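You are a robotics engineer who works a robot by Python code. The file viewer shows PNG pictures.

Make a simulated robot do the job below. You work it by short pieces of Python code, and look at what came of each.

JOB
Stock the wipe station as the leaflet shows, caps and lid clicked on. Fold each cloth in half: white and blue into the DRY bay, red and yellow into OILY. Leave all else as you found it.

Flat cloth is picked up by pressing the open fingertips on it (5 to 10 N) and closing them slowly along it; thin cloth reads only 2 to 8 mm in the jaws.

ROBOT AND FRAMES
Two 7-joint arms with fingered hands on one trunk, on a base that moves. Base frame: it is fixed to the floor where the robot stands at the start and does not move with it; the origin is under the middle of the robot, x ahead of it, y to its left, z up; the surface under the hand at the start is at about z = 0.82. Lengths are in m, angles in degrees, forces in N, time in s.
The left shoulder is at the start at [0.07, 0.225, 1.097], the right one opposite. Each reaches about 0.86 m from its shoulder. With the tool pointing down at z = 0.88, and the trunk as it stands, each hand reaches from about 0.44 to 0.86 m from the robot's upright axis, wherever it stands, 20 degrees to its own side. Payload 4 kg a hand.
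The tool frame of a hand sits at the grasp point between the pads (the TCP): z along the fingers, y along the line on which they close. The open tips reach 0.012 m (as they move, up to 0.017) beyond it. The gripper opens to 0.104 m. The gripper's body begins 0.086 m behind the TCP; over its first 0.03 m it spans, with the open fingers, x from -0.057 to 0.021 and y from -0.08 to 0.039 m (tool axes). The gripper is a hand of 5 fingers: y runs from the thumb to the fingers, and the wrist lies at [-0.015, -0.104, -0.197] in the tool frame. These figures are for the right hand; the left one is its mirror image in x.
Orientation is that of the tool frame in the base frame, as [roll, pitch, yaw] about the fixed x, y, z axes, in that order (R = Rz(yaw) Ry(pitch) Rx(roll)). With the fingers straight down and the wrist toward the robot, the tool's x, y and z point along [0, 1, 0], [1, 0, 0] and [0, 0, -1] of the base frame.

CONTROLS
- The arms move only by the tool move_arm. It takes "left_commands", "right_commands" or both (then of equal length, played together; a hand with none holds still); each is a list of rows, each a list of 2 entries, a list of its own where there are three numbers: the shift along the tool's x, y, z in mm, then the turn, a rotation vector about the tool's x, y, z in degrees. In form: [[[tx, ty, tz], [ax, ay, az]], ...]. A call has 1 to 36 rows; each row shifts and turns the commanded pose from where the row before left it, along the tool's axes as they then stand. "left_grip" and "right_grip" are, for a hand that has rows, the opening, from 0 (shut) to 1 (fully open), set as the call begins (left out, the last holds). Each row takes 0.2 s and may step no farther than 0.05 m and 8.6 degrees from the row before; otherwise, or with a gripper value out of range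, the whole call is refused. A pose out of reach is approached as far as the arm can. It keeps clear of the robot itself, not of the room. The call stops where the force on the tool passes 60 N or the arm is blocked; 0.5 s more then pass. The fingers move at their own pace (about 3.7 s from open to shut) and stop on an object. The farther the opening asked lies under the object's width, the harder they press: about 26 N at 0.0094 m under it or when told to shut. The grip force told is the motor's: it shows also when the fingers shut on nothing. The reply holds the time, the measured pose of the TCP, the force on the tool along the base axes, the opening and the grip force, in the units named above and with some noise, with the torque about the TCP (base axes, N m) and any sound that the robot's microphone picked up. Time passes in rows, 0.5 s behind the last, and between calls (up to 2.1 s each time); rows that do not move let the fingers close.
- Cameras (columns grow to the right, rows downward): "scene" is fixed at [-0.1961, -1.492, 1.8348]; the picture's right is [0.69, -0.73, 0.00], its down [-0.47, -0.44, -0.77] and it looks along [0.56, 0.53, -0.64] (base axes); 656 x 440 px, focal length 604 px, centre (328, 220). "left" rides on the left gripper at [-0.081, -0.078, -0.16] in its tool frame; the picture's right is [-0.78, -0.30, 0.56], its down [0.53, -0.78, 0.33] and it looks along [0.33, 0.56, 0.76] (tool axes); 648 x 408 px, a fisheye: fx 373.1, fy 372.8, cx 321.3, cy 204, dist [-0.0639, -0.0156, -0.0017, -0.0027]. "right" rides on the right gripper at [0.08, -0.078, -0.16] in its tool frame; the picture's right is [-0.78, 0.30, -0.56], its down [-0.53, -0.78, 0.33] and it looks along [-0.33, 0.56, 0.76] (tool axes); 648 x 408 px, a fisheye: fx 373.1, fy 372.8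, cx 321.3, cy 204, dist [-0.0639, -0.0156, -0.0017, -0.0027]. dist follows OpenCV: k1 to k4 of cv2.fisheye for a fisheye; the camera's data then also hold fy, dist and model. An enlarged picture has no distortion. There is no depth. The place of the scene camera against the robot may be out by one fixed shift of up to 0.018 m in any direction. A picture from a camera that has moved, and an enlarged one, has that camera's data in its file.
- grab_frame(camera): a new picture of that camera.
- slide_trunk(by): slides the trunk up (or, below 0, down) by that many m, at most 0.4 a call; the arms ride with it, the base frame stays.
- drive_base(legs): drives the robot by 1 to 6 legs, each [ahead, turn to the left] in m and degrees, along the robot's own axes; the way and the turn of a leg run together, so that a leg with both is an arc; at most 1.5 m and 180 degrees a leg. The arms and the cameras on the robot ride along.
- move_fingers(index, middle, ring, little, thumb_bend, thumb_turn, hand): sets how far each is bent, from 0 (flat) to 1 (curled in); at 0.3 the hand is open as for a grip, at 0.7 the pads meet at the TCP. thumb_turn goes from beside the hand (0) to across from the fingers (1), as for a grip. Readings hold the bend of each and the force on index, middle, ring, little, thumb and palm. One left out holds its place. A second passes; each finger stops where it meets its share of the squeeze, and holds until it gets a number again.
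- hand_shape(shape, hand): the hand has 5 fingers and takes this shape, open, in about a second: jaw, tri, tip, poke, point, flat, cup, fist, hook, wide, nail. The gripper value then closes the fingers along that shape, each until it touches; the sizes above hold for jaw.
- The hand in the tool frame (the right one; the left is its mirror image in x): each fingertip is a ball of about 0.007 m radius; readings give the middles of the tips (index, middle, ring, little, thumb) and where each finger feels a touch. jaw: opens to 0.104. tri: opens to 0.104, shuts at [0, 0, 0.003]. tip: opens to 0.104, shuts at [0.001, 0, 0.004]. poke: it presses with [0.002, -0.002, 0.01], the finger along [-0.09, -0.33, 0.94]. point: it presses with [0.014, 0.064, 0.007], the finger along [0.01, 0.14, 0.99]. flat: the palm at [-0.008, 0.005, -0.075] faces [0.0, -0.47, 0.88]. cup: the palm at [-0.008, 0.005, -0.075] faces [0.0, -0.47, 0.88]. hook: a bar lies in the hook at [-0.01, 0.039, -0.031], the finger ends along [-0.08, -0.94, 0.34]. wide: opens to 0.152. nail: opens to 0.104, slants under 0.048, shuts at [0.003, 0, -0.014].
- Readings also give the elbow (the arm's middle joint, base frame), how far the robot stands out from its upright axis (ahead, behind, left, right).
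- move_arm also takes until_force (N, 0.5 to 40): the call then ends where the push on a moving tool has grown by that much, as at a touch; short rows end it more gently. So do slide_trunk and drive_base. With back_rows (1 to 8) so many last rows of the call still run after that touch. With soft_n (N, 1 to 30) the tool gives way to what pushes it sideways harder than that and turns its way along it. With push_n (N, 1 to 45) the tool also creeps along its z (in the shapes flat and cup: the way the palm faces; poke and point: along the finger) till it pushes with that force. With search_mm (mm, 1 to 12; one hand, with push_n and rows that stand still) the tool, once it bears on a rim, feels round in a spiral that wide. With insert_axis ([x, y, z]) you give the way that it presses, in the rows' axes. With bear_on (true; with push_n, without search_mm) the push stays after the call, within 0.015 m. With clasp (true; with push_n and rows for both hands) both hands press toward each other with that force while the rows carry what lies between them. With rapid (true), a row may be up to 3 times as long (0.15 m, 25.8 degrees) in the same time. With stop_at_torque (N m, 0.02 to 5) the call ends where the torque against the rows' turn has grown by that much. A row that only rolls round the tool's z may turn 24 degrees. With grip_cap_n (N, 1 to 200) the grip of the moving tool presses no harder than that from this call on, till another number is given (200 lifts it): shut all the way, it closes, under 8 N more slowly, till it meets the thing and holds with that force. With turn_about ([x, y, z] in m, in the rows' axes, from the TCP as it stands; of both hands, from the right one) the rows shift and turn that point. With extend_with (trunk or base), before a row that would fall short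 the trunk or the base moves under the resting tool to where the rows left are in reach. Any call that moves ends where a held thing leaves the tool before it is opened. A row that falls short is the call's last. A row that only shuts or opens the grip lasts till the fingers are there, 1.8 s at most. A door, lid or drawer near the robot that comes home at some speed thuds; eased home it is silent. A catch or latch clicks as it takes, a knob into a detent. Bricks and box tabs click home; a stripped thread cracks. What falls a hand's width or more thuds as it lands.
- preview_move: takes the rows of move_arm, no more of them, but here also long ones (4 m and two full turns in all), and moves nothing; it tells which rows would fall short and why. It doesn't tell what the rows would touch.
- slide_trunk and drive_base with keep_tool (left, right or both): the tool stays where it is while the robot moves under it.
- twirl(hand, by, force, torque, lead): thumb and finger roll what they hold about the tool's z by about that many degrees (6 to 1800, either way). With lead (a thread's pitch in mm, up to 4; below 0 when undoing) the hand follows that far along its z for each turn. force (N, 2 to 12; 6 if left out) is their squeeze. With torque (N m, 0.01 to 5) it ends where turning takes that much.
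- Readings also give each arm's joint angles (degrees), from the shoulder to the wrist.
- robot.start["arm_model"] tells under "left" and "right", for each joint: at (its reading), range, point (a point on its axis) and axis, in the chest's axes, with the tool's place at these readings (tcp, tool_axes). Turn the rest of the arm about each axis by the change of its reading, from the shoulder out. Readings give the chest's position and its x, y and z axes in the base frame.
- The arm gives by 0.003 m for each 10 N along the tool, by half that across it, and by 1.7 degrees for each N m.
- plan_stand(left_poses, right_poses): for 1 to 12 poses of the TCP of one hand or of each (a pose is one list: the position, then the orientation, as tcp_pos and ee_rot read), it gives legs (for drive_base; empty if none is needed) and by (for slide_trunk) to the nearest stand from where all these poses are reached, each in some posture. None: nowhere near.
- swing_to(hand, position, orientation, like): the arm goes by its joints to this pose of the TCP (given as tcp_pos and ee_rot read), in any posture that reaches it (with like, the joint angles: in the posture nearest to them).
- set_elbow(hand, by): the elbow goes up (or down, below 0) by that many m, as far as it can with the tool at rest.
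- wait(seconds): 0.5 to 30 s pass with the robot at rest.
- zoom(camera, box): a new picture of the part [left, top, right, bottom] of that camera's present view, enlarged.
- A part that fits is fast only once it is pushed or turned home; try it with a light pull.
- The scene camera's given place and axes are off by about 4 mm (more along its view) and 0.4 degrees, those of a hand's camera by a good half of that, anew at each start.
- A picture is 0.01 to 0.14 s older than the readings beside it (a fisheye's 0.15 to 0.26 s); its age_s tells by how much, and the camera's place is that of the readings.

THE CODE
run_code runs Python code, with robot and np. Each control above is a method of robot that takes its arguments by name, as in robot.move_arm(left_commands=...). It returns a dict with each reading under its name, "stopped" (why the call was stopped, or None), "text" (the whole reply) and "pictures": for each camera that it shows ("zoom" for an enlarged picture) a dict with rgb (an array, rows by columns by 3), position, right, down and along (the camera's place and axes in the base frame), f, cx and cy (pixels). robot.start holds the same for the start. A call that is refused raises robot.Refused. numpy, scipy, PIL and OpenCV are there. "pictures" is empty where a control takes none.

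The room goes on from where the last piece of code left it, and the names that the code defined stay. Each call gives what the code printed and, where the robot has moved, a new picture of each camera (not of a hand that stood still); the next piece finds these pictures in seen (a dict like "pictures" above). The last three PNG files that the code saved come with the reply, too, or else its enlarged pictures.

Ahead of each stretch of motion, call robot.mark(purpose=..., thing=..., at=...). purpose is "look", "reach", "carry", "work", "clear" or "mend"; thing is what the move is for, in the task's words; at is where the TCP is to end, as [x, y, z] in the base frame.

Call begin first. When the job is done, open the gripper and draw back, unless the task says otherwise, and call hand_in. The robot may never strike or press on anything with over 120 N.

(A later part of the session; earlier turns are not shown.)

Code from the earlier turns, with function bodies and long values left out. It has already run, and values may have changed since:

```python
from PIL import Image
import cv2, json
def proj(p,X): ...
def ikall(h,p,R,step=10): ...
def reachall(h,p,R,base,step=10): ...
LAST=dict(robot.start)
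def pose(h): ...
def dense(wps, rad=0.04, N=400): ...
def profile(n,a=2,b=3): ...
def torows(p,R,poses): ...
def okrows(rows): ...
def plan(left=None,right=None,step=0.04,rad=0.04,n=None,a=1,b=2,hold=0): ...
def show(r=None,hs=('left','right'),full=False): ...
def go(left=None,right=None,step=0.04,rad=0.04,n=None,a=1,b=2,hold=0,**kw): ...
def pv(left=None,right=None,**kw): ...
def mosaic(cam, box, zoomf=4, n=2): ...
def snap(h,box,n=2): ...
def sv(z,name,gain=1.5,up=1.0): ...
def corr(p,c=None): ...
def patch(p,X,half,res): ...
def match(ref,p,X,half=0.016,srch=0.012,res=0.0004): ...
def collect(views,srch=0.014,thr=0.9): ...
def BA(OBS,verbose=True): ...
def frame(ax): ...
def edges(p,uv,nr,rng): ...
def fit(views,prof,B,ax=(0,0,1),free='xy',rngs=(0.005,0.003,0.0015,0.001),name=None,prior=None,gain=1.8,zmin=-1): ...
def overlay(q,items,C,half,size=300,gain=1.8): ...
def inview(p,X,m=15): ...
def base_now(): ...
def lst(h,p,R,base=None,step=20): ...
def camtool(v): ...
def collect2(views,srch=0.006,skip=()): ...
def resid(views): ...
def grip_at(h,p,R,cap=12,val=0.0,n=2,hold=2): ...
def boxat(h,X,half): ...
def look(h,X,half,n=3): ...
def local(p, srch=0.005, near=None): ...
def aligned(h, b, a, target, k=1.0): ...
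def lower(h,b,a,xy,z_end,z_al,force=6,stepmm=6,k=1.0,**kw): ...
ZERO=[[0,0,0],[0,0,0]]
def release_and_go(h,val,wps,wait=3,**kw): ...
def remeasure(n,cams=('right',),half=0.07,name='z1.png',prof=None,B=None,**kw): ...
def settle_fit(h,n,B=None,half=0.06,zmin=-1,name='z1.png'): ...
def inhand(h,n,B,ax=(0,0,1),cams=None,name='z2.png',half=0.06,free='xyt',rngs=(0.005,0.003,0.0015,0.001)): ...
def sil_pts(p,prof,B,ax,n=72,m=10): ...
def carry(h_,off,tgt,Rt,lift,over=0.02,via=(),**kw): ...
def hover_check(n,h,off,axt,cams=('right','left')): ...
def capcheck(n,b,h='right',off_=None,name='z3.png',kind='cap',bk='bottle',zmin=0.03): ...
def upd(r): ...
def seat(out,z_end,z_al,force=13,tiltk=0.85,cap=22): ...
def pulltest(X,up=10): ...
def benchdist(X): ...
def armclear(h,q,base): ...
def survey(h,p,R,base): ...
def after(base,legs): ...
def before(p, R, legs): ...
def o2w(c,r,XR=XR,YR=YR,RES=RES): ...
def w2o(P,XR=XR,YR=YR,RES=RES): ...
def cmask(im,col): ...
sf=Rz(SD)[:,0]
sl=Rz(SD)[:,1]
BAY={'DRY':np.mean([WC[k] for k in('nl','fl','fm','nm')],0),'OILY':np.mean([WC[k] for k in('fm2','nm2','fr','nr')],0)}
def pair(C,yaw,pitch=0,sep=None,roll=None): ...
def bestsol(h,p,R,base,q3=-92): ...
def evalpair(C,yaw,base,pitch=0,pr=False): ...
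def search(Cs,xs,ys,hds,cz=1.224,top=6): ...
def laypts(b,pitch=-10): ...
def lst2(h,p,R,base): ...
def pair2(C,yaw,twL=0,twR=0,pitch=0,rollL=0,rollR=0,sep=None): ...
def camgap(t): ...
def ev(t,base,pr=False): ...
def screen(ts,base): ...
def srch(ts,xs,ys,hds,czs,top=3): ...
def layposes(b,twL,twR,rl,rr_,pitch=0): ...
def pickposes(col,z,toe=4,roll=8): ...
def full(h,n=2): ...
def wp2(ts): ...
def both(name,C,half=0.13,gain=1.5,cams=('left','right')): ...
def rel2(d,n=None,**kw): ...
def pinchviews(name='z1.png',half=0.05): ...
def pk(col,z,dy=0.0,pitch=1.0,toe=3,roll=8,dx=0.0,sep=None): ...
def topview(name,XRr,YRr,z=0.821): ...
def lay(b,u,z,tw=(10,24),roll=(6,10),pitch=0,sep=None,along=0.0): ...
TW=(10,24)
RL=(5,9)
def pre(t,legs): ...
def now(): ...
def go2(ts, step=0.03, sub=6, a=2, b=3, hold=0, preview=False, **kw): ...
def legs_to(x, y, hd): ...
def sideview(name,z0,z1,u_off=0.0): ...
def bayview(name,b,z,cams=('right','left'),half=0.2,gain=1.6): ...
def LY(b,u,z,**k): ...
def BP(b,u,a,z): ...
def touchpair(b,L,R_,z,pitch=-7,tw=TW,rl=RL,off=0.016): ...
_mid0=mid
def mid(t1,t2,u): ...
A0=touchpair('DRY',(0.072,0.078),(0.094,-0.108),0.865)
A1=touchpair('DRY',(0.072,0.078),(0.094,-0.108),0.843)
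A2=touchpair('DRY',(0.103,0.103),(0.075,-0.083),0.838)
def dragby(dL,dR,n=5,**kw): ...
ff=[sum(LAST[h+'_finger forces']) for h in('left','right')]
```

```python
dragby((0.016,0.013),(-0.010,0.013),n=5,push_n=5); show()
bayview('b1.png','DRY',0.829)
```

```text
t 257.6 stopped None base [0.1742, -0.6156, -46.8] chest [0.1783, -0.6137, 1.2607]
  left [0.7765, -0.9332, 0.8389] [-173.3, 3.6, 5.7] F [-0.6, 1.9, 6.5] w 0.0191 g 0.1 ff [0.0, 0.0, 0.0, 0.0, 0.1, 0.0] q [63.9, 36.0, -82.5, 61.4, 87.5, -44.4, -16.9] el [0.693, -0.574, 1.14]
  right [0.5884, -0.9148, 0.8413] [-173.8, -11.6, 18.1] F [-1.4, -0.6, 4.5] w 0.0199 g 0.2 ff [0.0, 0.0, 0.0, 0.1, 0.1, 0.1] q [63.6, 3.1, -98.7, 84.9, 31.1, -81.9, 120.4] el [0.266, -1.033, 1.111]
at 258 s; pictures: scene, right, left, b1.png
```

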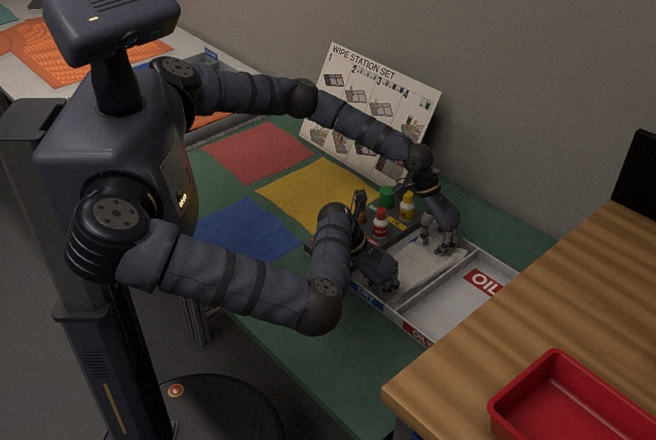

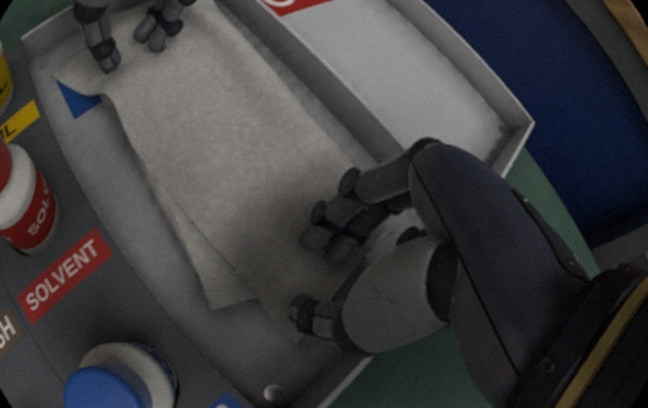

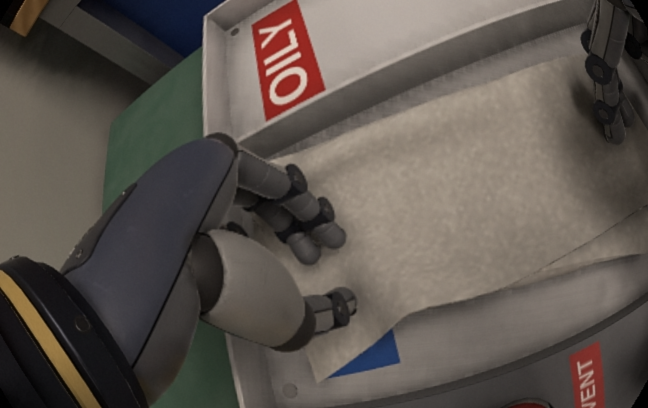

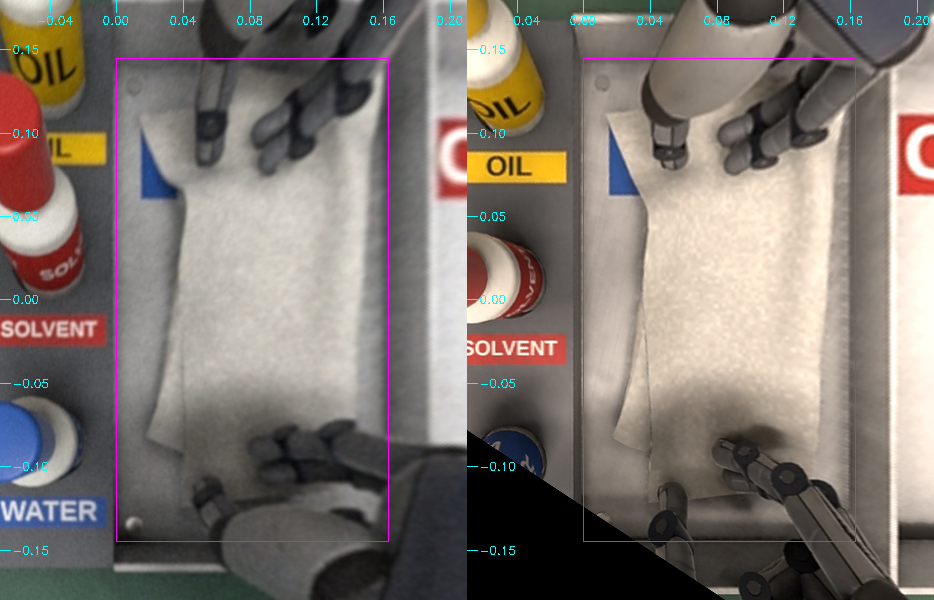

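```python
def bayzoom(name,b,z,spots,half=0.045,res=0.0002,gain=1.7):
    ims=[]
    for c,u0,a0 in spots:
        v=corr(look(c,BP(b,u0,a0,z),half*1.1,2))
        a=np.arange(a0+half,a0-half,-res); u=np.arange(u0-half,u0+half,res); U,A=np.meshgrid(u,a)
        X=np.r_[BAY[b][:2],z]+A[...,None]*sf+(0.0815-U)[...,None]*sl; uv=proj(v,X.reshape(-1,3)).reshape(*A.shape,2).astype(np.float32)
        im=cv2.remap(np.clip(v['rgb']*gain,0,255).astype(np.uint8),uv[...,0],uv[...,1],cv2.INTER_CUBIC)[:int(2*half/res)-1,:int(2*half/res)-1].copy()
        for x in np.arange(np.ceil((u0-half)/0.02)*0.02,u0+half,0.02):
            k=int((x-u0+half)/res); cv2.line(im,(k,0),(k,12),(0,255,255),1); cv2.putText(im,'%.2f'%x,(k-14,24),0,0.38,(0,255,255),1)
        for x in np.arange(np.ceil((a0-half)/0.02)*0.02,a0+half,0.02):
            k=int((a0+half-x)/res); cv2.line(im,(0,k),(10,k),(0,255,255),1); cv2.putText(im,'%.2f'%x,(12,k+4),0,0.38,(0,255,255),1)
        ims.append(im)
    n=len(ims)//2
    Image.fromarray(np.vstack([np.hstack(ims[:n]),np.hstack(ims[n:])]) if len(ims)>2 else np.hstack(ims)).save(name)
bayzoom('b2.png','DRY',0.825,[('left',0.035,0.11),('right',0.035,0.11),('left',0.035,-0.095),('right',0.035,-0.095)])
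def thumbpair(b,L,R_,z,pitch=0,tw=TW,rl=RL,th=(0,-0.06,0.002)):
    t=lay(b,0.08,z,tw,rl,pitch=pitch)
    return {h:(BP(b,u,a,z+0.007)-t[h][1]@np.array(th),t[h][1]) for h,(u,a) in(('left',L),('right',R_))}
for tw,rl in[((10,24),(5,9)),((10,20),(9,12)),((14,20),(9,12)),((15,24),(9,12))]:
    t=thumbpair('DRY',(0.025,0.108),(0.026,-0.078),0.826,-3,tw,rl); print(tw,rl,round(camgap(t),3)); ev(t,base_now(),True)
```

```text
(10, 24) (5, 9) 0.078
    left D=0.600 [ 71.  31. -99.  48. 115. -36. -35.] m46 elbow [ 0.69 -0.61  1.16] [0.561, 0.319, 0.247]
    right D=0.548 [ 60.  -4. -94.  70.  26. -79. 112.] m18 elbow [ 0.29 -1.    1.1 ] [0.139, 0.144, 0.237]
(10, 20) (9, 12) 0.092
    left D=0.610 [ 70.  30. -98.  43. 122. -40. -40.] m40 elbow [ 0.69 -0.61  1.16] [0.552, 0.322, 0.248]
    right D=0.542 [ 59.  -3. -94.  72.  24. -81. 118.] m19 elbow [ 0.28 -1.    1.09] [0.134, 0.139, 0.236]
(14, 20) (9, 12) 0.092
    left D=0.606 [ 70.  31. -98.  45. 119. -37. -34.] m43 elbow [ 0.69 -0.61  1.16] [0.558, 0.324, 0.251]
    right D=0.542 [ 59.  -3. -94.  72.  24. -81. 118.] m19 elbow [ 0.28 -1.    1.09] [0.134, 0.139, 0.236]
(15, 24) (9, 12) 0.096
    left D=0.605 [ 70.  31. -98.  46. 118. -37. -32.] m43 elbow [ 0.69 -0.61  1.16] [0.56, 0.325, 0.252]
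    right D=0.541 [ 59.  -2. -93.  72.  24. -78. 114.] m20 elbow [ 0.28 -1.    1.09] [0.131, 0.136, 0.235]
at 258 s; pictures: b2.png
```

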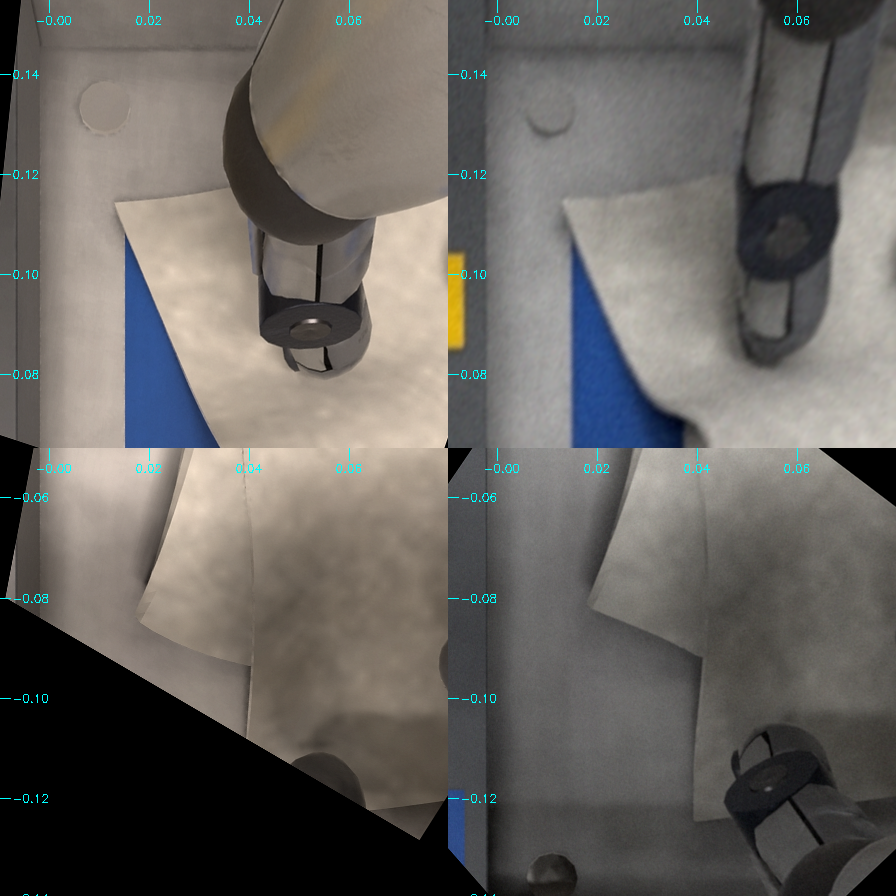

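```python
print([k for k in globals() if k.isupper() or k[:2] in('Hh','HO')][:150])
def tobay(b,X):
    d=np.array(X[:2])-BAY[b][:2]; return np.round([0.0815-d@sl[:2],d@sf[:2],X[2]],3)
for tw,rl,p in[((-8,24),(7,13),5),((-5,24),(8,13),5),((0,24),(8,13),6)]:
    t=thumbpair('DRY',(0.024,0.108),(0.028,-0.079),0.826,p,tw,rl); print(tw,rl,round(camgap(t),3)); ev(t,base_now(),True)
    for h in t: print('      wrist',tobay('DRY',t[h][0]+t[h][1]@[0.015 if h=='left' else -0.015,-0.104,-0.197]),'tcp',tobay('DRY',t[h][0]),'cam',tobay('DRY',t[h][0]+t[h][1]@[-0.086 if h=='left' else 0.086,-0.087,-0.172]))
sv(look('scene',BP('DRY',-0.03,0,0.93),0.17,3),'s1.png',2.0)
```

```text
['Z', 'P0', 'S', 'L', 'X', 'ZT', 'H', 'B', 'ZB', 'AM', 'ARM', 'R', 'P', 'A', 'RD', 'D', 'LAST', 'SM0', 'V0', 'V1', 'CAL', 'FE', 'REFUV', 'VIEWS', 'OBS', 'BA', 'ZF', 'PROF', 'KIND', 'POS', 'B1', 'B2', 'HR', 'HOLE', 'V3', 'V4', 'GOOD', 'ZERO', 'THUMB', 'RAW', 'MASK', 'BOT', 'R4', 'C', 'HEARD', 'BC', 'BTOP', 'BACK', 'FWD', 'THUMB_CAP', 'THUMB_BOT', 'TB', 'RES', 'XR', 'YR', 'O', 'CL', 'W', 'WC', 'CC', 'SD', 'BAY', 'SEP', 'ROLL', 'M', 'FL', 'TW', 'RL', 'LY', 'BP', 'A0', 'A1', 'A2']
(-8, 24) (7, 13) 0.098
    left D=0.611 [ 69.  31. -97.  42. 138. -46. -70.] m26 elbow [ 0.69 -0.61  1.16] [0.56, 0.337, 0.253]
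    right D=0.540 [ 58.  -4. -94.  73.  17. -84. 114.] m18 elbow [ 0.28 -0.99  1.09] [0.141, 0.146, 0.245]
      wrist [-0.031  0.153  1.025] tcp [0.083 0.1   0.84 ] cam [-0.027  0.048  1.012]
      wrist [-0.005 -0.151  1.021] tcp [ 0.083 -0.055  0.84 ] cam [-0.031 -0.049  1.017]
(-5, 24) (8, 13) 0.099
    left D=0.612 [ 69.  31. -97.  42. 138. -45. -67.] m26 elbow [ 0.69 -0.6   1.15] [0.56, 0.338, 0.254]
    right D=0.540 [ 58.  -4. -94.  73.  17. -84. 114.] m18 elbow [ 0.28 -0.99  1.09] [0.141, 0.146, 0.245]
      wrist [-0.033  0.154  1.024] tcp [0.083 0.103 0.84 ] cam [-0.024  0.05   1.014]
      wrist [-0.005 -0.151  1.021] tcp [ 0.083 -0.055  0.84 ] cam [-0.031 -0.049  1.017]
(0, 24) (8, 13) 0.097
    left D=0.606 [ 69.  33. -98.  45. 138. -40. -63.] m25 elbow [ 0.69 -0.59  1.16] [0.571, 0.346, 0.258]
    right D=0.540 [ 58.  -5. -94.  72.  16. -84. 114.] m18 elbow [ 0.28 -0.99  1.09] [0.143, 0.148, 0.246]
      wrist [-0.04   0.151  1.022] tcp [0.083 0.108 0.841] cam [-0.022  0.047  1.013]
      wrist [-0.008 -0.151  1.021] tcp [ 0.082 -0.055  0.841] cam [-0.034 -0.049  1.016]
at 258 s; pictures: s1.png
```

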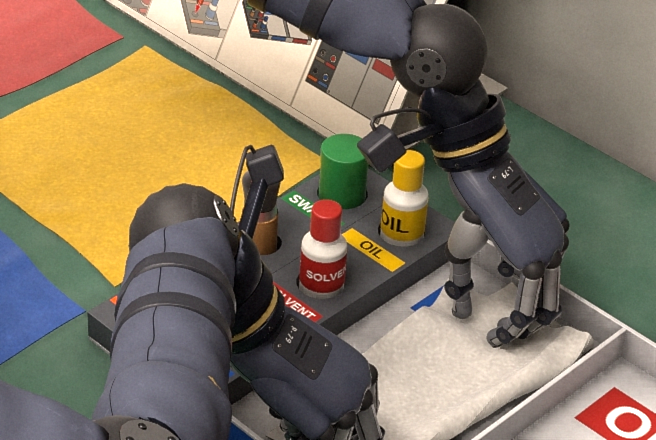

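```python
TK=dict(pitch=4,tw=(-3,24),rl=(8,12))
Hv=thumbpair('DRY',(0.024,0.108),(0.028,-0.079),0.846,**TK); print(camgap(Hv))
t=now(); up={h:(t[h][0]+[0,0,0.016],t[h][1]) for h in t}
robot.mark(purpose='mend',thing='white cloth',at=[float(x) for x in Hv['left'][0]])
if go2([up,Hv],preview=True):
    go2([up,Hv],step=0.025); show()
    for h in('left','right'):
        upd(robot.move_fingers(hand=h,index=0.93,middle=0.93,thumb_bend=0.3))
    show(full=True)
    bayzoom('b2.png','DRY',0.825,[('left',0.035,0.11),('right',0.035,0.11),('left',0.035,-0.095),('right',0.035,-0.095)])
    bayview('b1.png','DRY',0.827)
```

```text
0.0953264111927818
6 rows every row is in reach
t 259.7 stopped None base [0.1742, -0.6156, -46.8] chest [0.1796, -0.6149, 1.2615]
  left [0.793, -0.9475, 0.856] [176.3, 7.9, -8.5] F [-0.1, -0.1, 2.9] w 0.0211 g 0.0 ff [0.1, 0.0, 0.1, 0.0, 0.0, 0.1] q [60.3, 32.0, -69.0, 46.4, 107.3, -52.5, -53.8] el [0.682, -0.59, 1.124]
  right [0.6353, -0.9323, 0.8561] [176.7, -10.6, 20.1] F [-0.9, -0.9, 0.4] w 0.0199 g 0.1 ff [0.0, 0.0, 0.0, 0.1, 0.0, 0.1] q [62.3, -3.9, -96.2, 74.5, 22.4, -84.1, 115.6] el [0.291, -1.002, 1.107]
t 262.3 stopped None base [0.1742, -0.6156, -46.8] chest [0.1798, -0.6146, 1.2615]
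  left [0.7938, -0.9472, 0.8559] [176.3, 7.9, -8.4] F [-0.3, -0.4, 2.3] w 0.0331 g 0.1 ff [0.0, 0.1, 0.1, 0.1, 0.1, 0.0] q [60.3, 32.0, -69.0, 46.3, 107.3, -52.5, -53.8] el [0.682, -0.59, 1.124]
   tips [[-0.004, -0.0148, -0.0163], [0.0098, -0.0179, -0.0277], [0.0249, -0.0072, -0.055], [0.0374, -0.0083, -0.0619], [0.0058, -0.0584, 0.0013]] bend [0.81, 0.86, 0.95, 0.96, 0.33, 1.0] T [0.19, -0.17, -0.09]
  right [0.6354, -0.932, 0.8562] [176.6, -10.7, 20.1] F [-0.8, -0.8, 0.5] w 0.0363 g 0.0 ff [0.0, 0.1, 0.0, 0.0, 0.0, 0.0] q [62.3, -3.9, -96.3, 74.6, 22.4, -84.0, 115.7] el [0.291, -1.002, 1.107]
   tips [[0.0051, -0.0086, -0.0078], [-0.0099, -0.0074, -0.01], [-0.025, -0.0074, -0.0559], [-0.0362, -0.0086, -0.0625], [-0.0058, -0.0584, 0.0002]] bend [0.77, 0.77, 0.95, 0.96, 0.3, 1.0] T [-0.07, -0.08, -0.09]
at 262 s; pictures: scene, right, left, b2.png, b1.png
```

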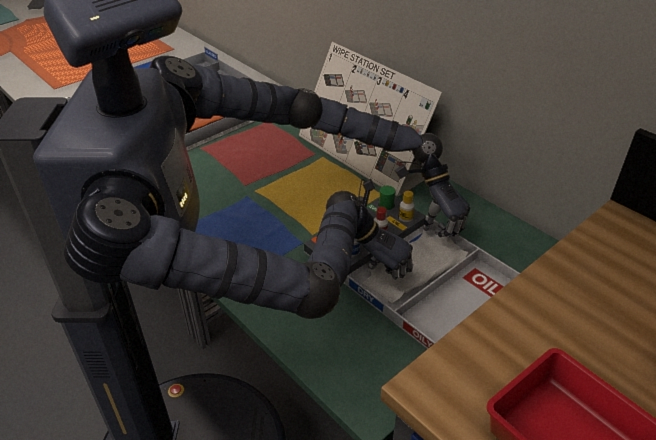

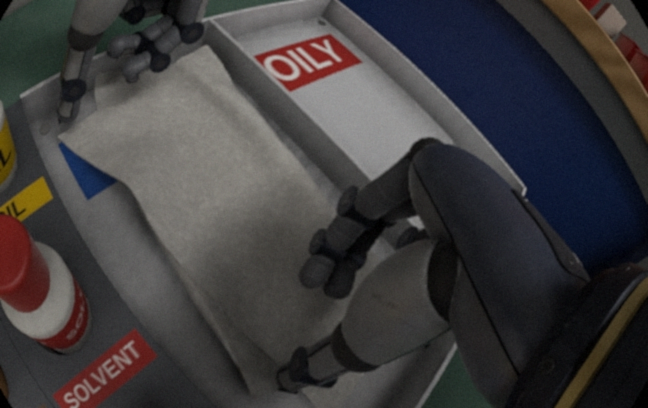

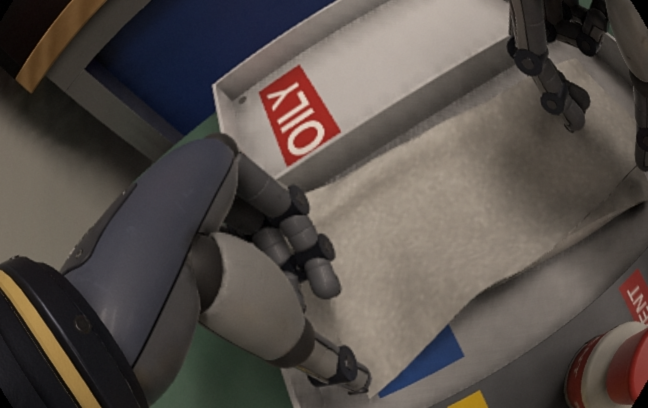

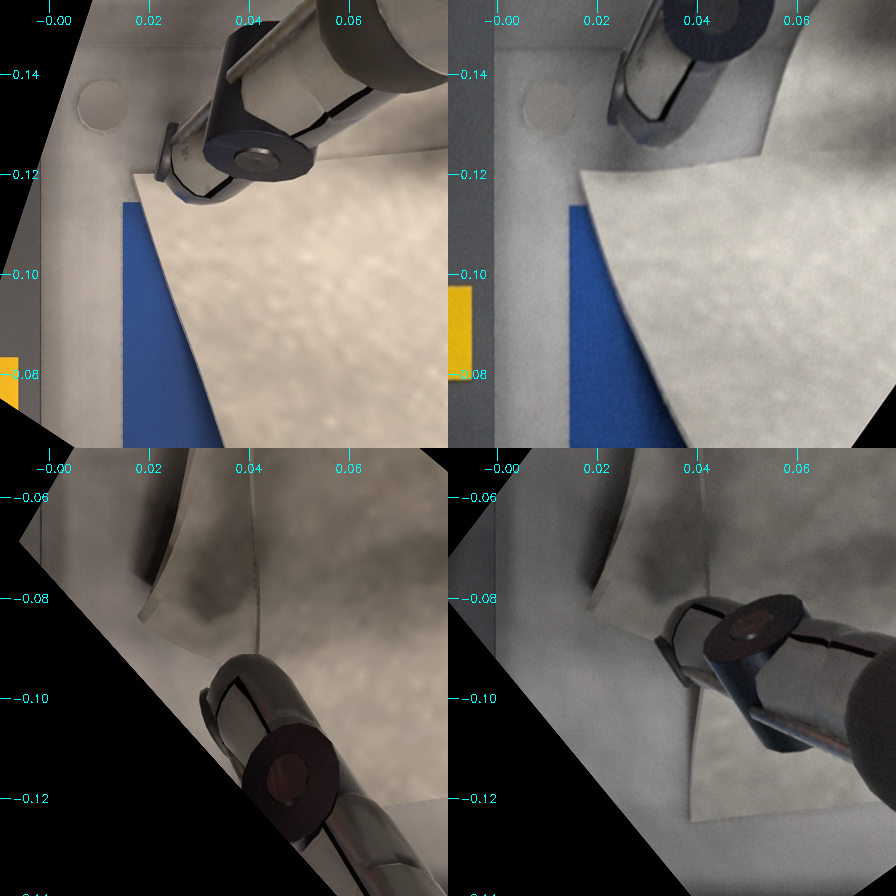

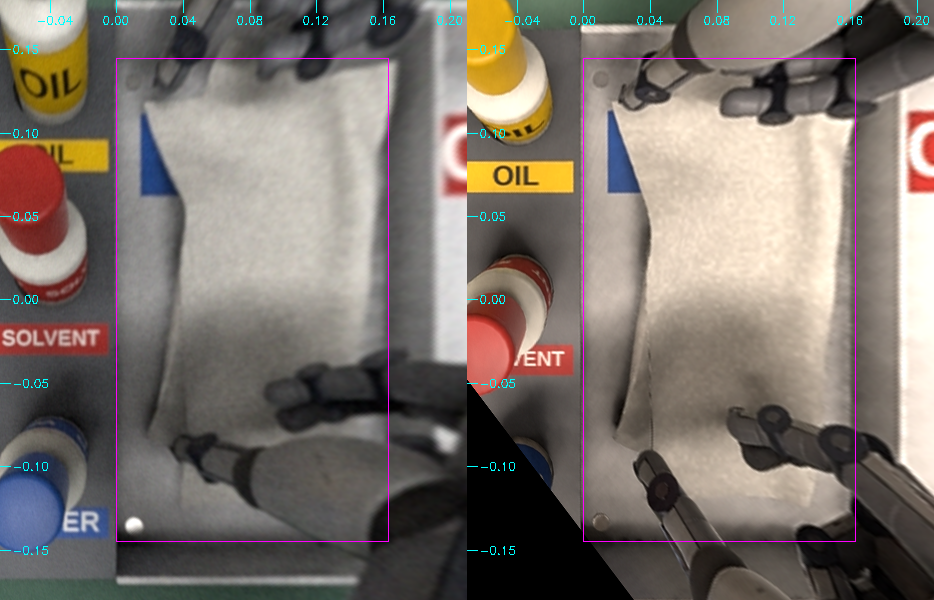

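```python
def thumbpair(b,L,R_,z,pitch=0,tw=TW,rl=RL):
    t=lay(b,0.08,z,tw,rl,pitch=pitch); th={'left':np.array([0.0058,-0.0595,0.0005]),'right':np.array([-0.0058,-0.0587,0.0002])}
    return {h:(BP(b,u,a,z+0.007)-t[h][1]@th[h],t[h][1]) for h,(u,a) in(('left',L),('right',R_))}
def thumbs(b='DRY'):
    return {h:tobay(b,pose(h)[0]+pose(h)[1]@np.array(LAST[h+'_fingertips'][4])) for h in('left','right')}
D1=thumbpair('DRY',(0.027,0.113),(0.028,-0.079),0.826,**TK)
go(**wp2([D1]),n=4); show(full=True); print(thumbs())
r=upd(robot.move_arm(left_commands=[ZERO]*4,right_commands=[ZERO]*4,push_n=6)); show(); print(thumbs())
bayzoom('b2.png','DRY',0.825,[('left',0.035,0.11),('right',0.035,0.11),('left',0.035,-0.095),('right',0.035,-0.095)])
```

```text
t 263.6 stopped None base [0.1742, -0.6156, -46.8] chest [0.1794, -0.6147, 1.262]
  left [0.7922, -0.9497, 0.839] [176.2, 7.7, -8.4] F [-0.5, -0.6, 2.5] w 0.0355 g 0.0 ff [0.0, 0.0, 0.0, 0.0, 0.0, 0.1] q [59.1, 29.9, -68.3, 42.8, 107.8, -51.8, -56.8] el [0.676, -0.599, 1.117]
   tips [[-0.004, -0.0175, -0.0248], [0.0101, -0.0164, -0.037], [0.0249, -0.0072, -0.055], [0.0374, -0.0083, -0.0619], [0.0058, -0.0584, 0.0013]] bend [0.85, 0.9, 0.95, 0.96, 0.33, 1.0] T [0.36, -0.19, -0.13]
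  right [0.6386, -0.9297, 0.8393] [176.6, -10.2, 19.6] F [0.3, -1.0, 3.0] w 0.0343 g 0.1 ff [0.1, 0.0, 0.1, 0.0, 0.0, 0.0] q [58.4, -5.5, -93.8, 70.5, 18.4, -83.3, 113.5] el [0.29, -0.987, 1.09]
   tips [[0.0036, -0.0142, -0.0169], [-0.0085, -0.0177, -0.028], [-0.025, -0.0074, -0.0559], [-0.0362, -0.0086, -0.0625], [-0.0076, -0.059, 0.0005]] bend [0.81, 0.86, 0.95, 0.96, 0.33, 1.0] T [0.16, 0.22, -0.05]
{'left': array([0.029, 0.113, 0.833]), 'right': array([ 0.029, -0.081,  0.834])}
t 264.9 stopped None base [0.1742, -0.6156, -46.8] chest [0.1787, -0.6144, 1.262]
  left [0.7918, -0.9499, 0.8379] [176.3, 7.5, -8.4] F [0.0, -1.6, 5.3] w 0.0406 g 0.3 ff [0.1, 0.1, 0.0, 0.0, 0.0, 0.1] q [59.0, 29.7, -68.3, 42.6, 107.5, -51.6, -56.8] el [0.675, -0.599, 1.116]
  right [0.6384, -0.9297, 0.8384] [176.8, -10.3, 19.7] F [0.3, -1.2, 6.4] w 0.0374 g 0.0 ff [0.1, 0.0, 0.0, 0.0, 0.0, 0.0] q [58.3, -5.5, -93.6, 70.3, 18.5, -82.9, 113.3] el [0.29, -0.987, 1.089]
{'left': array([0.028, 0.113, 0.832]), 'right': array([ 0.029, -0.081,  0.833])}
at 265 s; pictures: scene, right, left, b2.png
```

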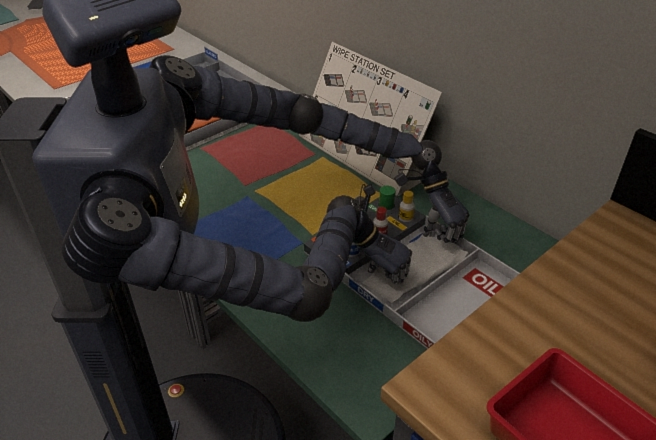

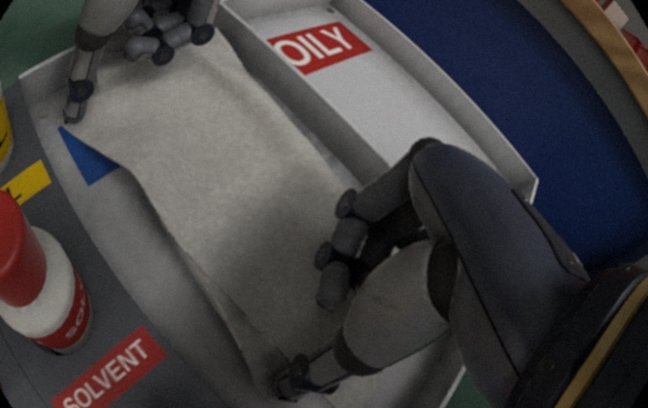

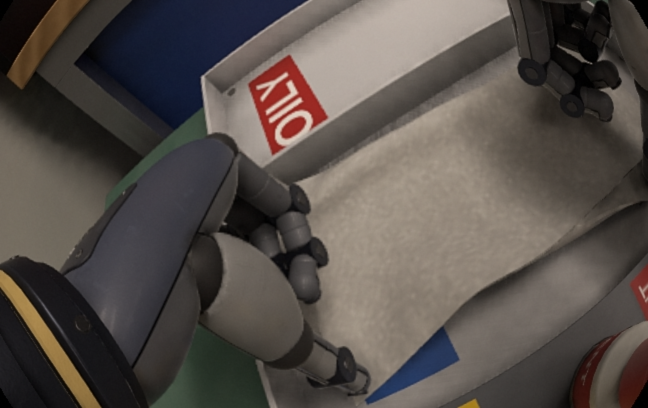

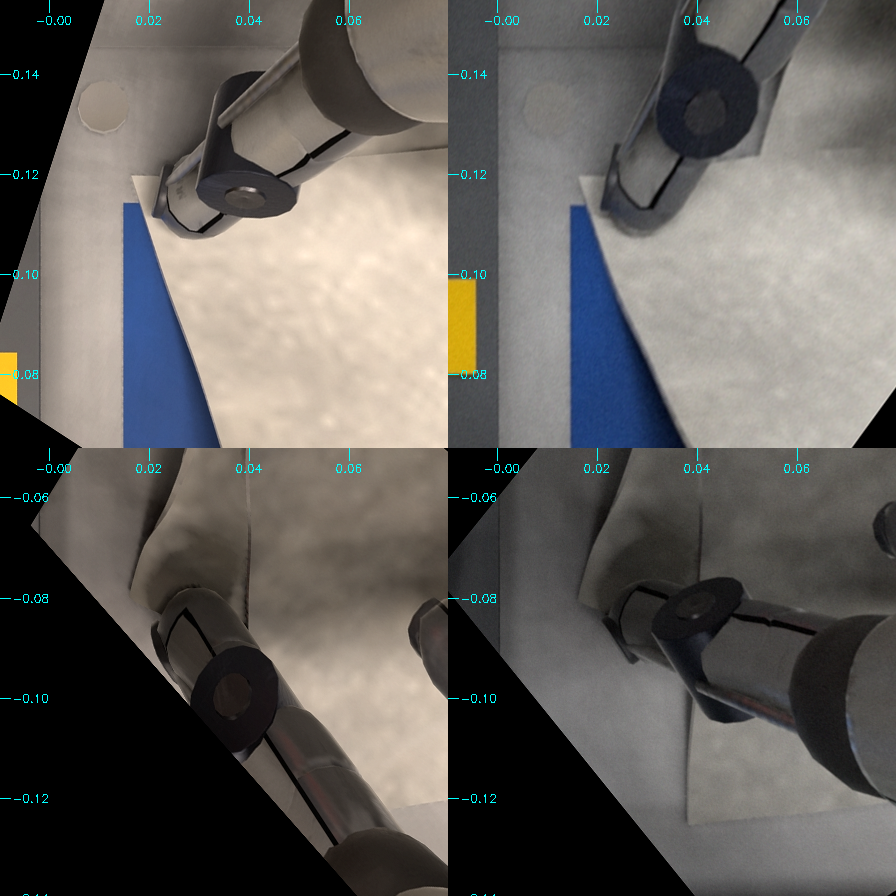

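```python
dragby((0.003,0.005),(-0.002,-0.022),n=6,push_n=5.5); show(); print(thumbs())
bayview('b1.png','DRY',0.827)
```

```text
t 266.6 stopped None base [0.1742, -0.6156, -46.8] chest [0.1787, -0.614, 1.262]
  left [0.796, -0.9526, 0.8373] [176.4, 7.5, -8.3] F [-1.6, 0.8, 5.1] w 0.0507 g 0.0 ff [0.0, 0.1, 0.0, 0.1, 0.1, 0.1] q [59.6, 28.2, -67.8, 39.5, 107.8, -52.5, -58.4] el [0.673, -0.608, 1.117]
  right [0.6182, -0.9245, 0.8379] [177.0, -10.4, 19.5] F [1.4, -0.6, 5.7] w 0.0464 g 0.0 ff [0.0, 0.1, 0.0, 0.1, 0.0, 0.1] q [57.3, -2.6, -93.9, 76.3, 17.4, -85.7, 115.0] el [0.277, -0.997, 1.083]
{'left': array([0.029, 0.116, 0.832]), 'right': array([ 0.023, -0.099,  0.834])}
at 267 s; pictures: scene, right, left, b1.png
```

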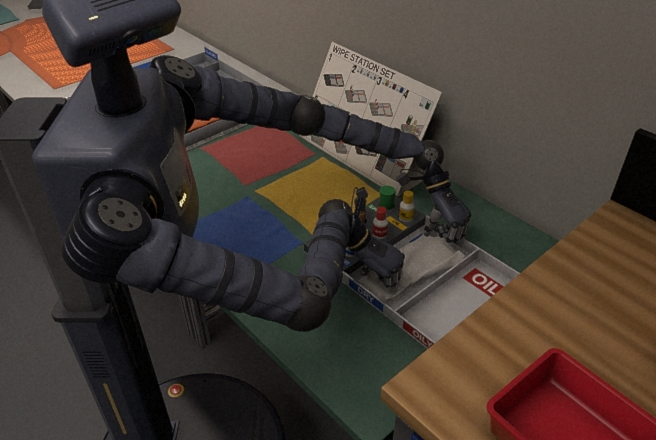

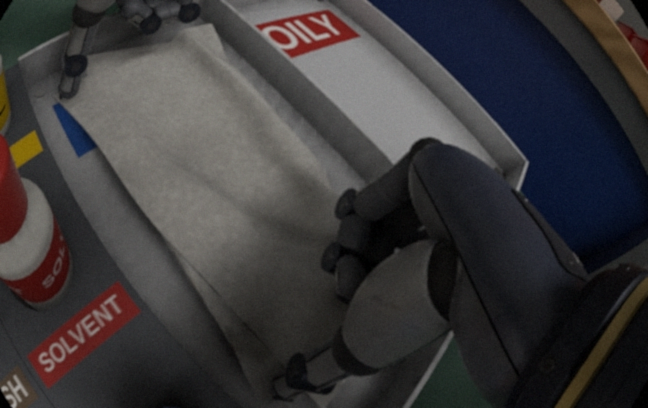

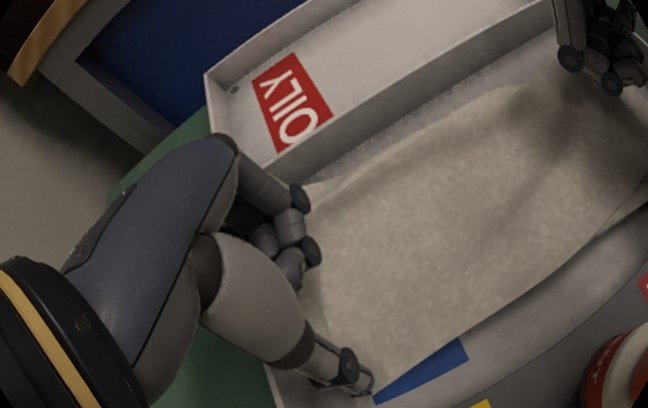

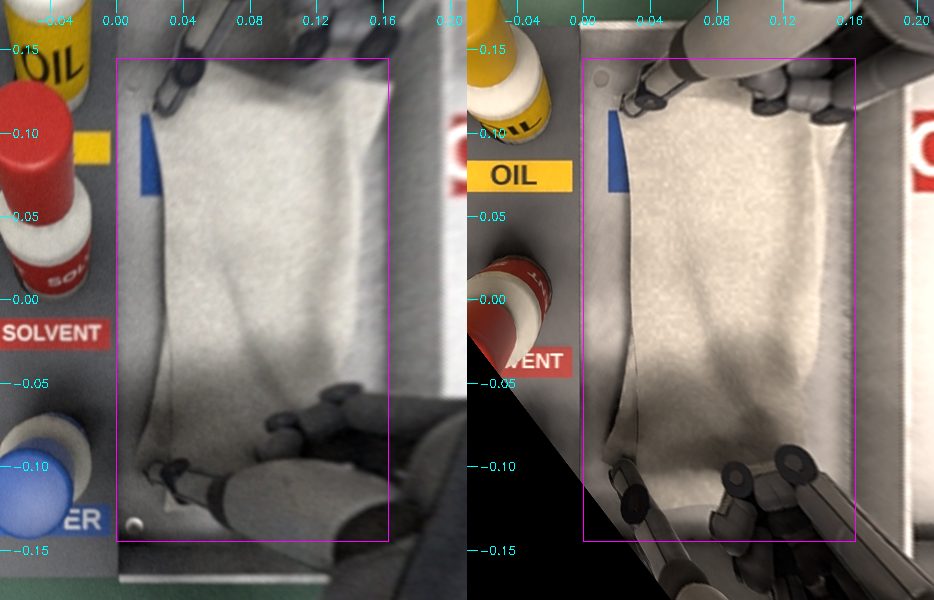

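```python
dragby((0.004,0.008),(0.004,-0.017),n=6,push_n=5.5); show(); print(thumbs())
bayview('b1.png','DRY',0.827)
bayzoom('b2.png','DRY',0.825,[('left',0.045,0.11),('right',0.045,0.11),('left',0.045,-0.105),('right',0.045,-0.105)])
```

```text
t 268.1 stopped None base [0.1742, -0.6156, -46.8] chest [0.1783, -0.6137, 1.262]
  left [0.8033, -0.9568, 0.8369] [176.5, 7.5, -8.3] F [-2.0, 0.9, 6.5] w 0.0515 g 0.3 ff [0.0, 0.0, 0.0, 0.0, 0.1, 0.0] q [60.6, 25.5, -66.8, 33.6, 108.4, -54.2, -61.6] el [0.668, -0.624, 1.119]
  right [0.6017, -0.9267, 0.8374] [177.0, -10.5, 19.4] F [2.5, 0.2, 6.8] w 0.0511 g 0.1 ff [0.1, 0.0, 0.0, 0.0, 0.0, 0.0] q [56.7, 0.1, -94.1, 80.6, 16.7, -87.1, 115.9] el [0.265, -1.007, 1.08]
{'left': array([0.032, 0.122, 0.833]), 'right': array([ 0.025, -0.115,  0.832])}
at 268 s; pictures: scene, right, left, b1.png, b2.png
```

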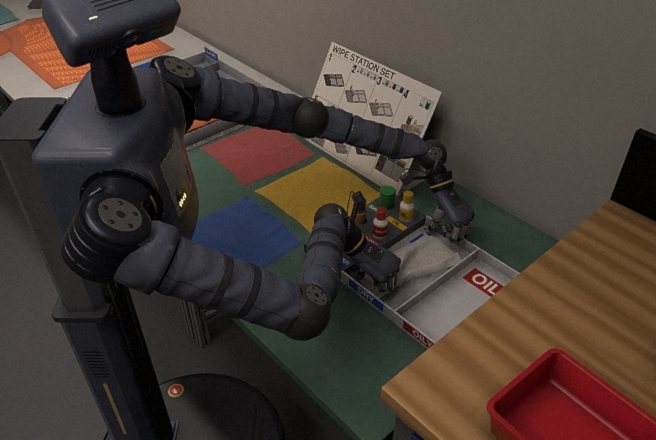

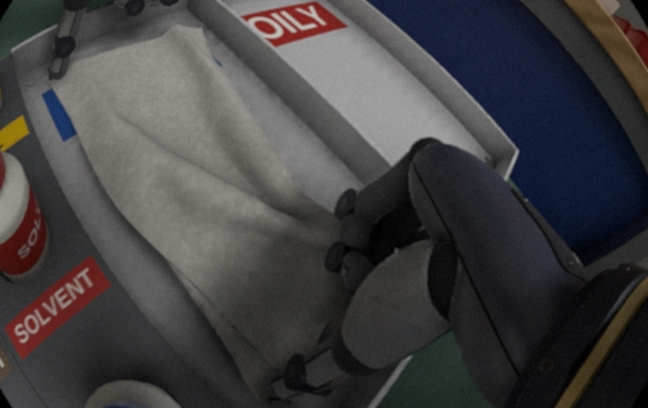

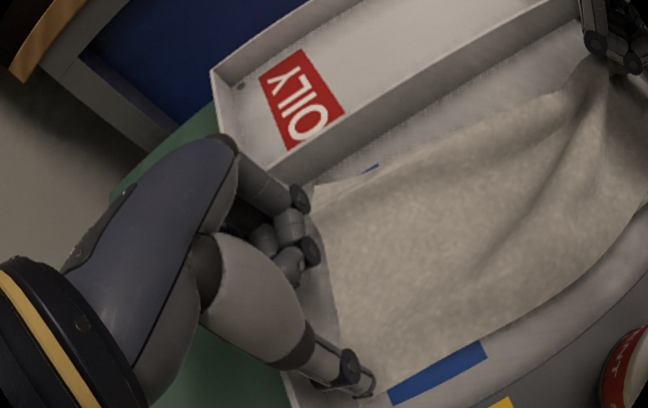

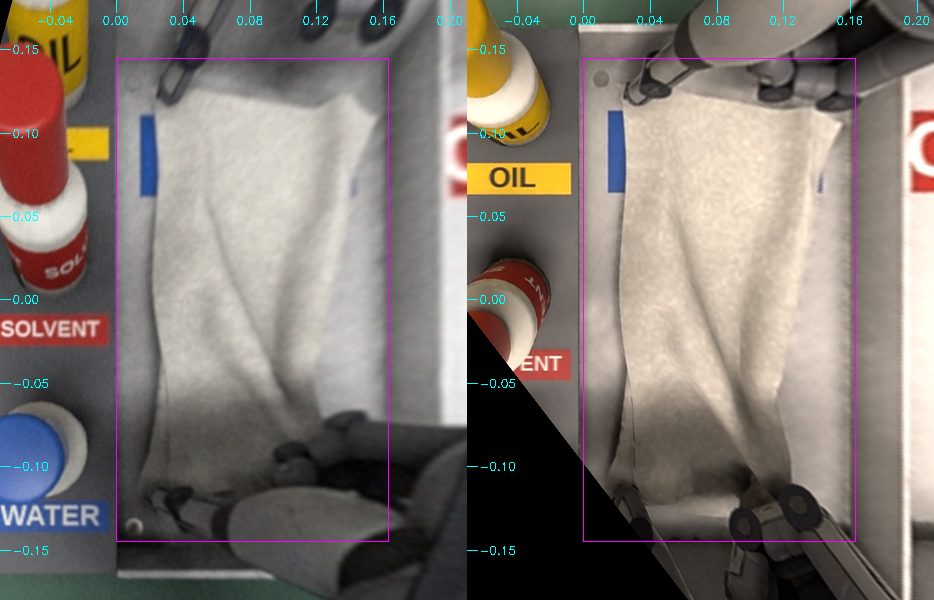

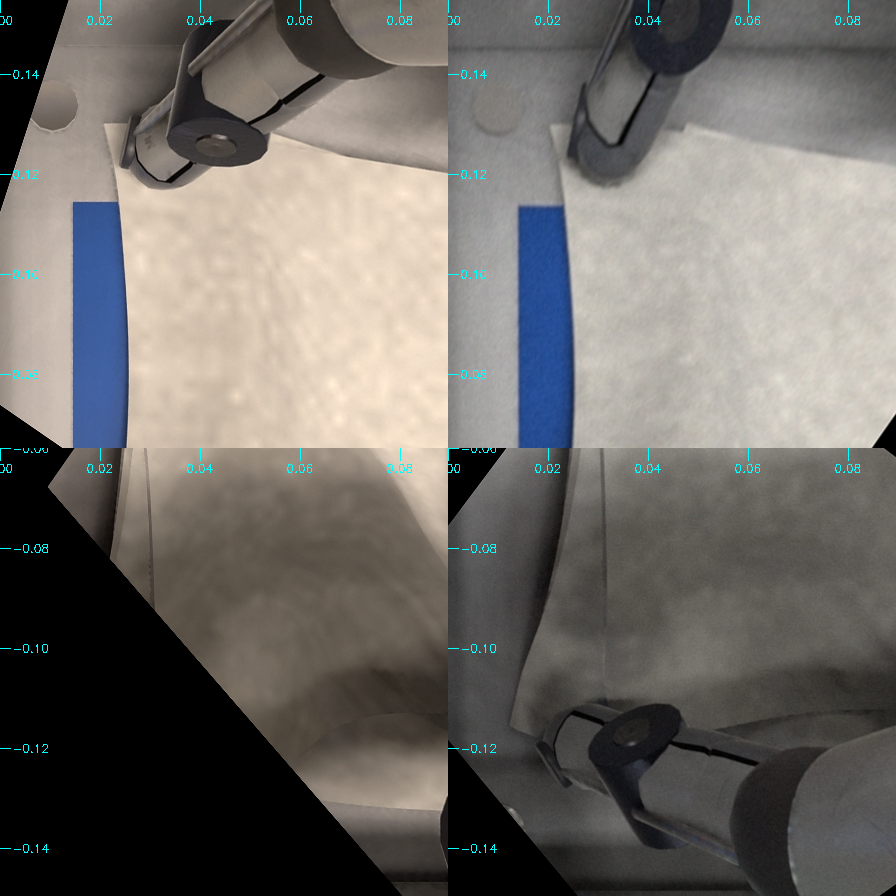

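```python
robot.mark(purpose='clear',thing='white cloth',at=[float(x) for x in pose('left')[0]+[0,0,0.03]])
rel2(np.array([0,0,0.03]),n=4); show()
bayview('b1.png','DRY',0.828)
sv(look('scene',BP('DRY',0.08,0,0.84),0.17,3),'s1.png',2.0)
```

```text
t 269.6 stopped None base [0.1742, -0.6156, -46.8] chest [0.1797, -0.6145, 1.2619]
  left [0.8049, -0.9571, 0.8643] [176.0, 7.5, -8.4] F [0.1, 1.2, 0.7] w 0.0503 g 0.2 ff [0.1, 0.1, 0.1, 0.0, 0.0, 0.0] q [61.8, 29.1, -67.0, 40.7, 106.8, -54.7, -56.4] el [0.679, -0.607, 1.128]
  right [0.601, -0.9279, 0.8637] [176.4, -10.2, 19.6] F [-1.0, -0.6, -1.2] w 0.0503 g 0.1 ff [0.0, 0.0, 0.0, 0.0, 0.1, 0.1] q [58.3, 0.9, -92.3, 84.4, 17.5, -90.9, 114.6] el [0.266, -1.014, 1.088]
at 270 s; pictures: scene, right, left, b1.png, s1.png
```

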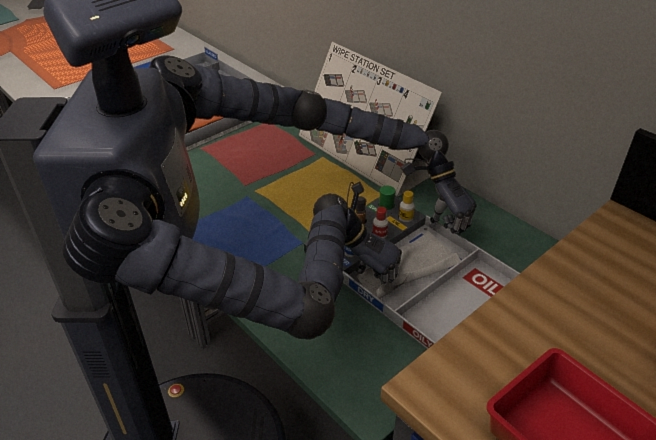

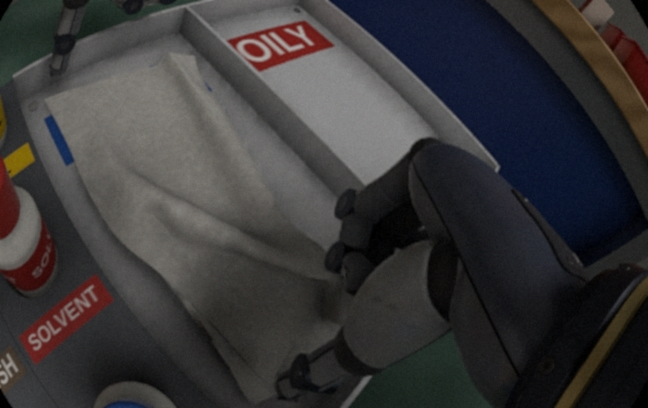

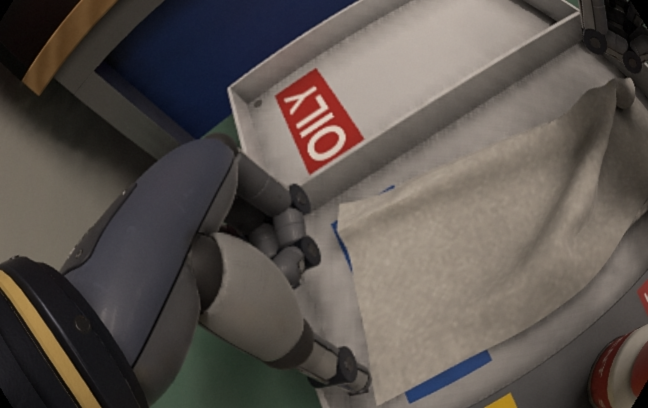

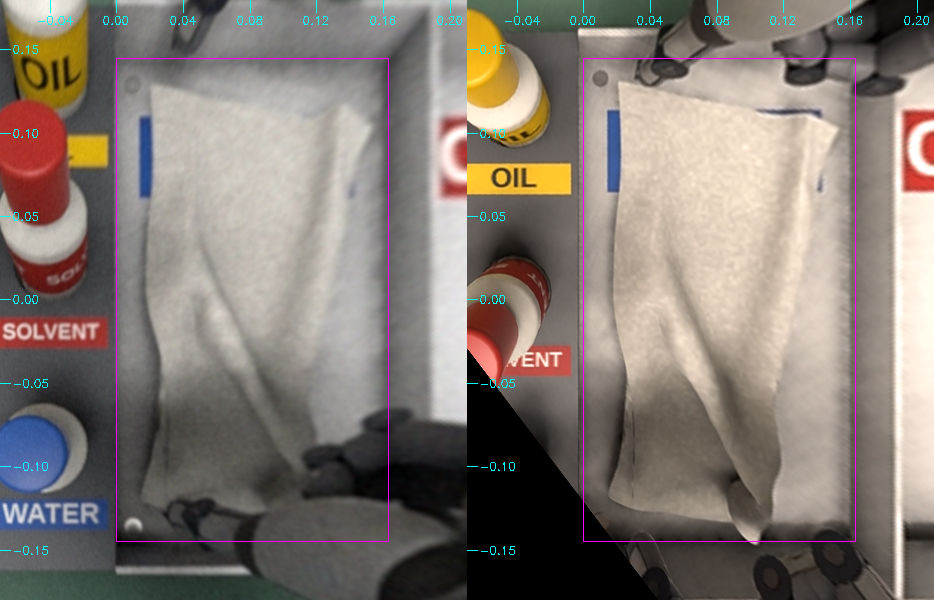

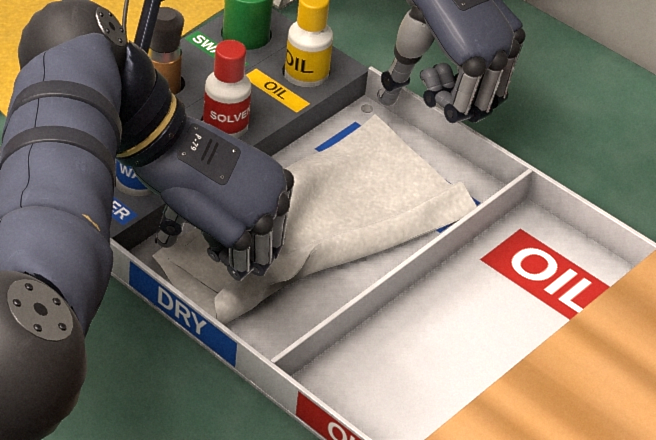

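```python
ims=[]
for c,X,hf in(('scene',BP('DRY',0.09,-0.09,0.83),0.07),('left',BP('DRY',0.09,-0.09,0.83),0.075),('right',BP('DRY',0.08,-0.06,0.83),0.075),('scene',BP('DRY',0.1,0.07,0.83),0.07)):
    v=look(c,X,hf,3); im=np.clip(v['rgb']*2.0,0,255).astype(np.uint8); s=600/max(im.shape[:2]); im=cv2.resize(im,None,fx=s,fy=s,interpolation=cv2.INTER_CUBIC); o=np.zeros((600,600,3),np.uint8); o[:im.shape[0],:im.shape[1]]=im[:600,:600]; ims.append(o)
Image.fromarray(np.vstack([np.hstack(ims[:2]),np.hstack(ims[2:])])).save('z1.png')
```

```text
at 270 s; pictures: z1.png
```

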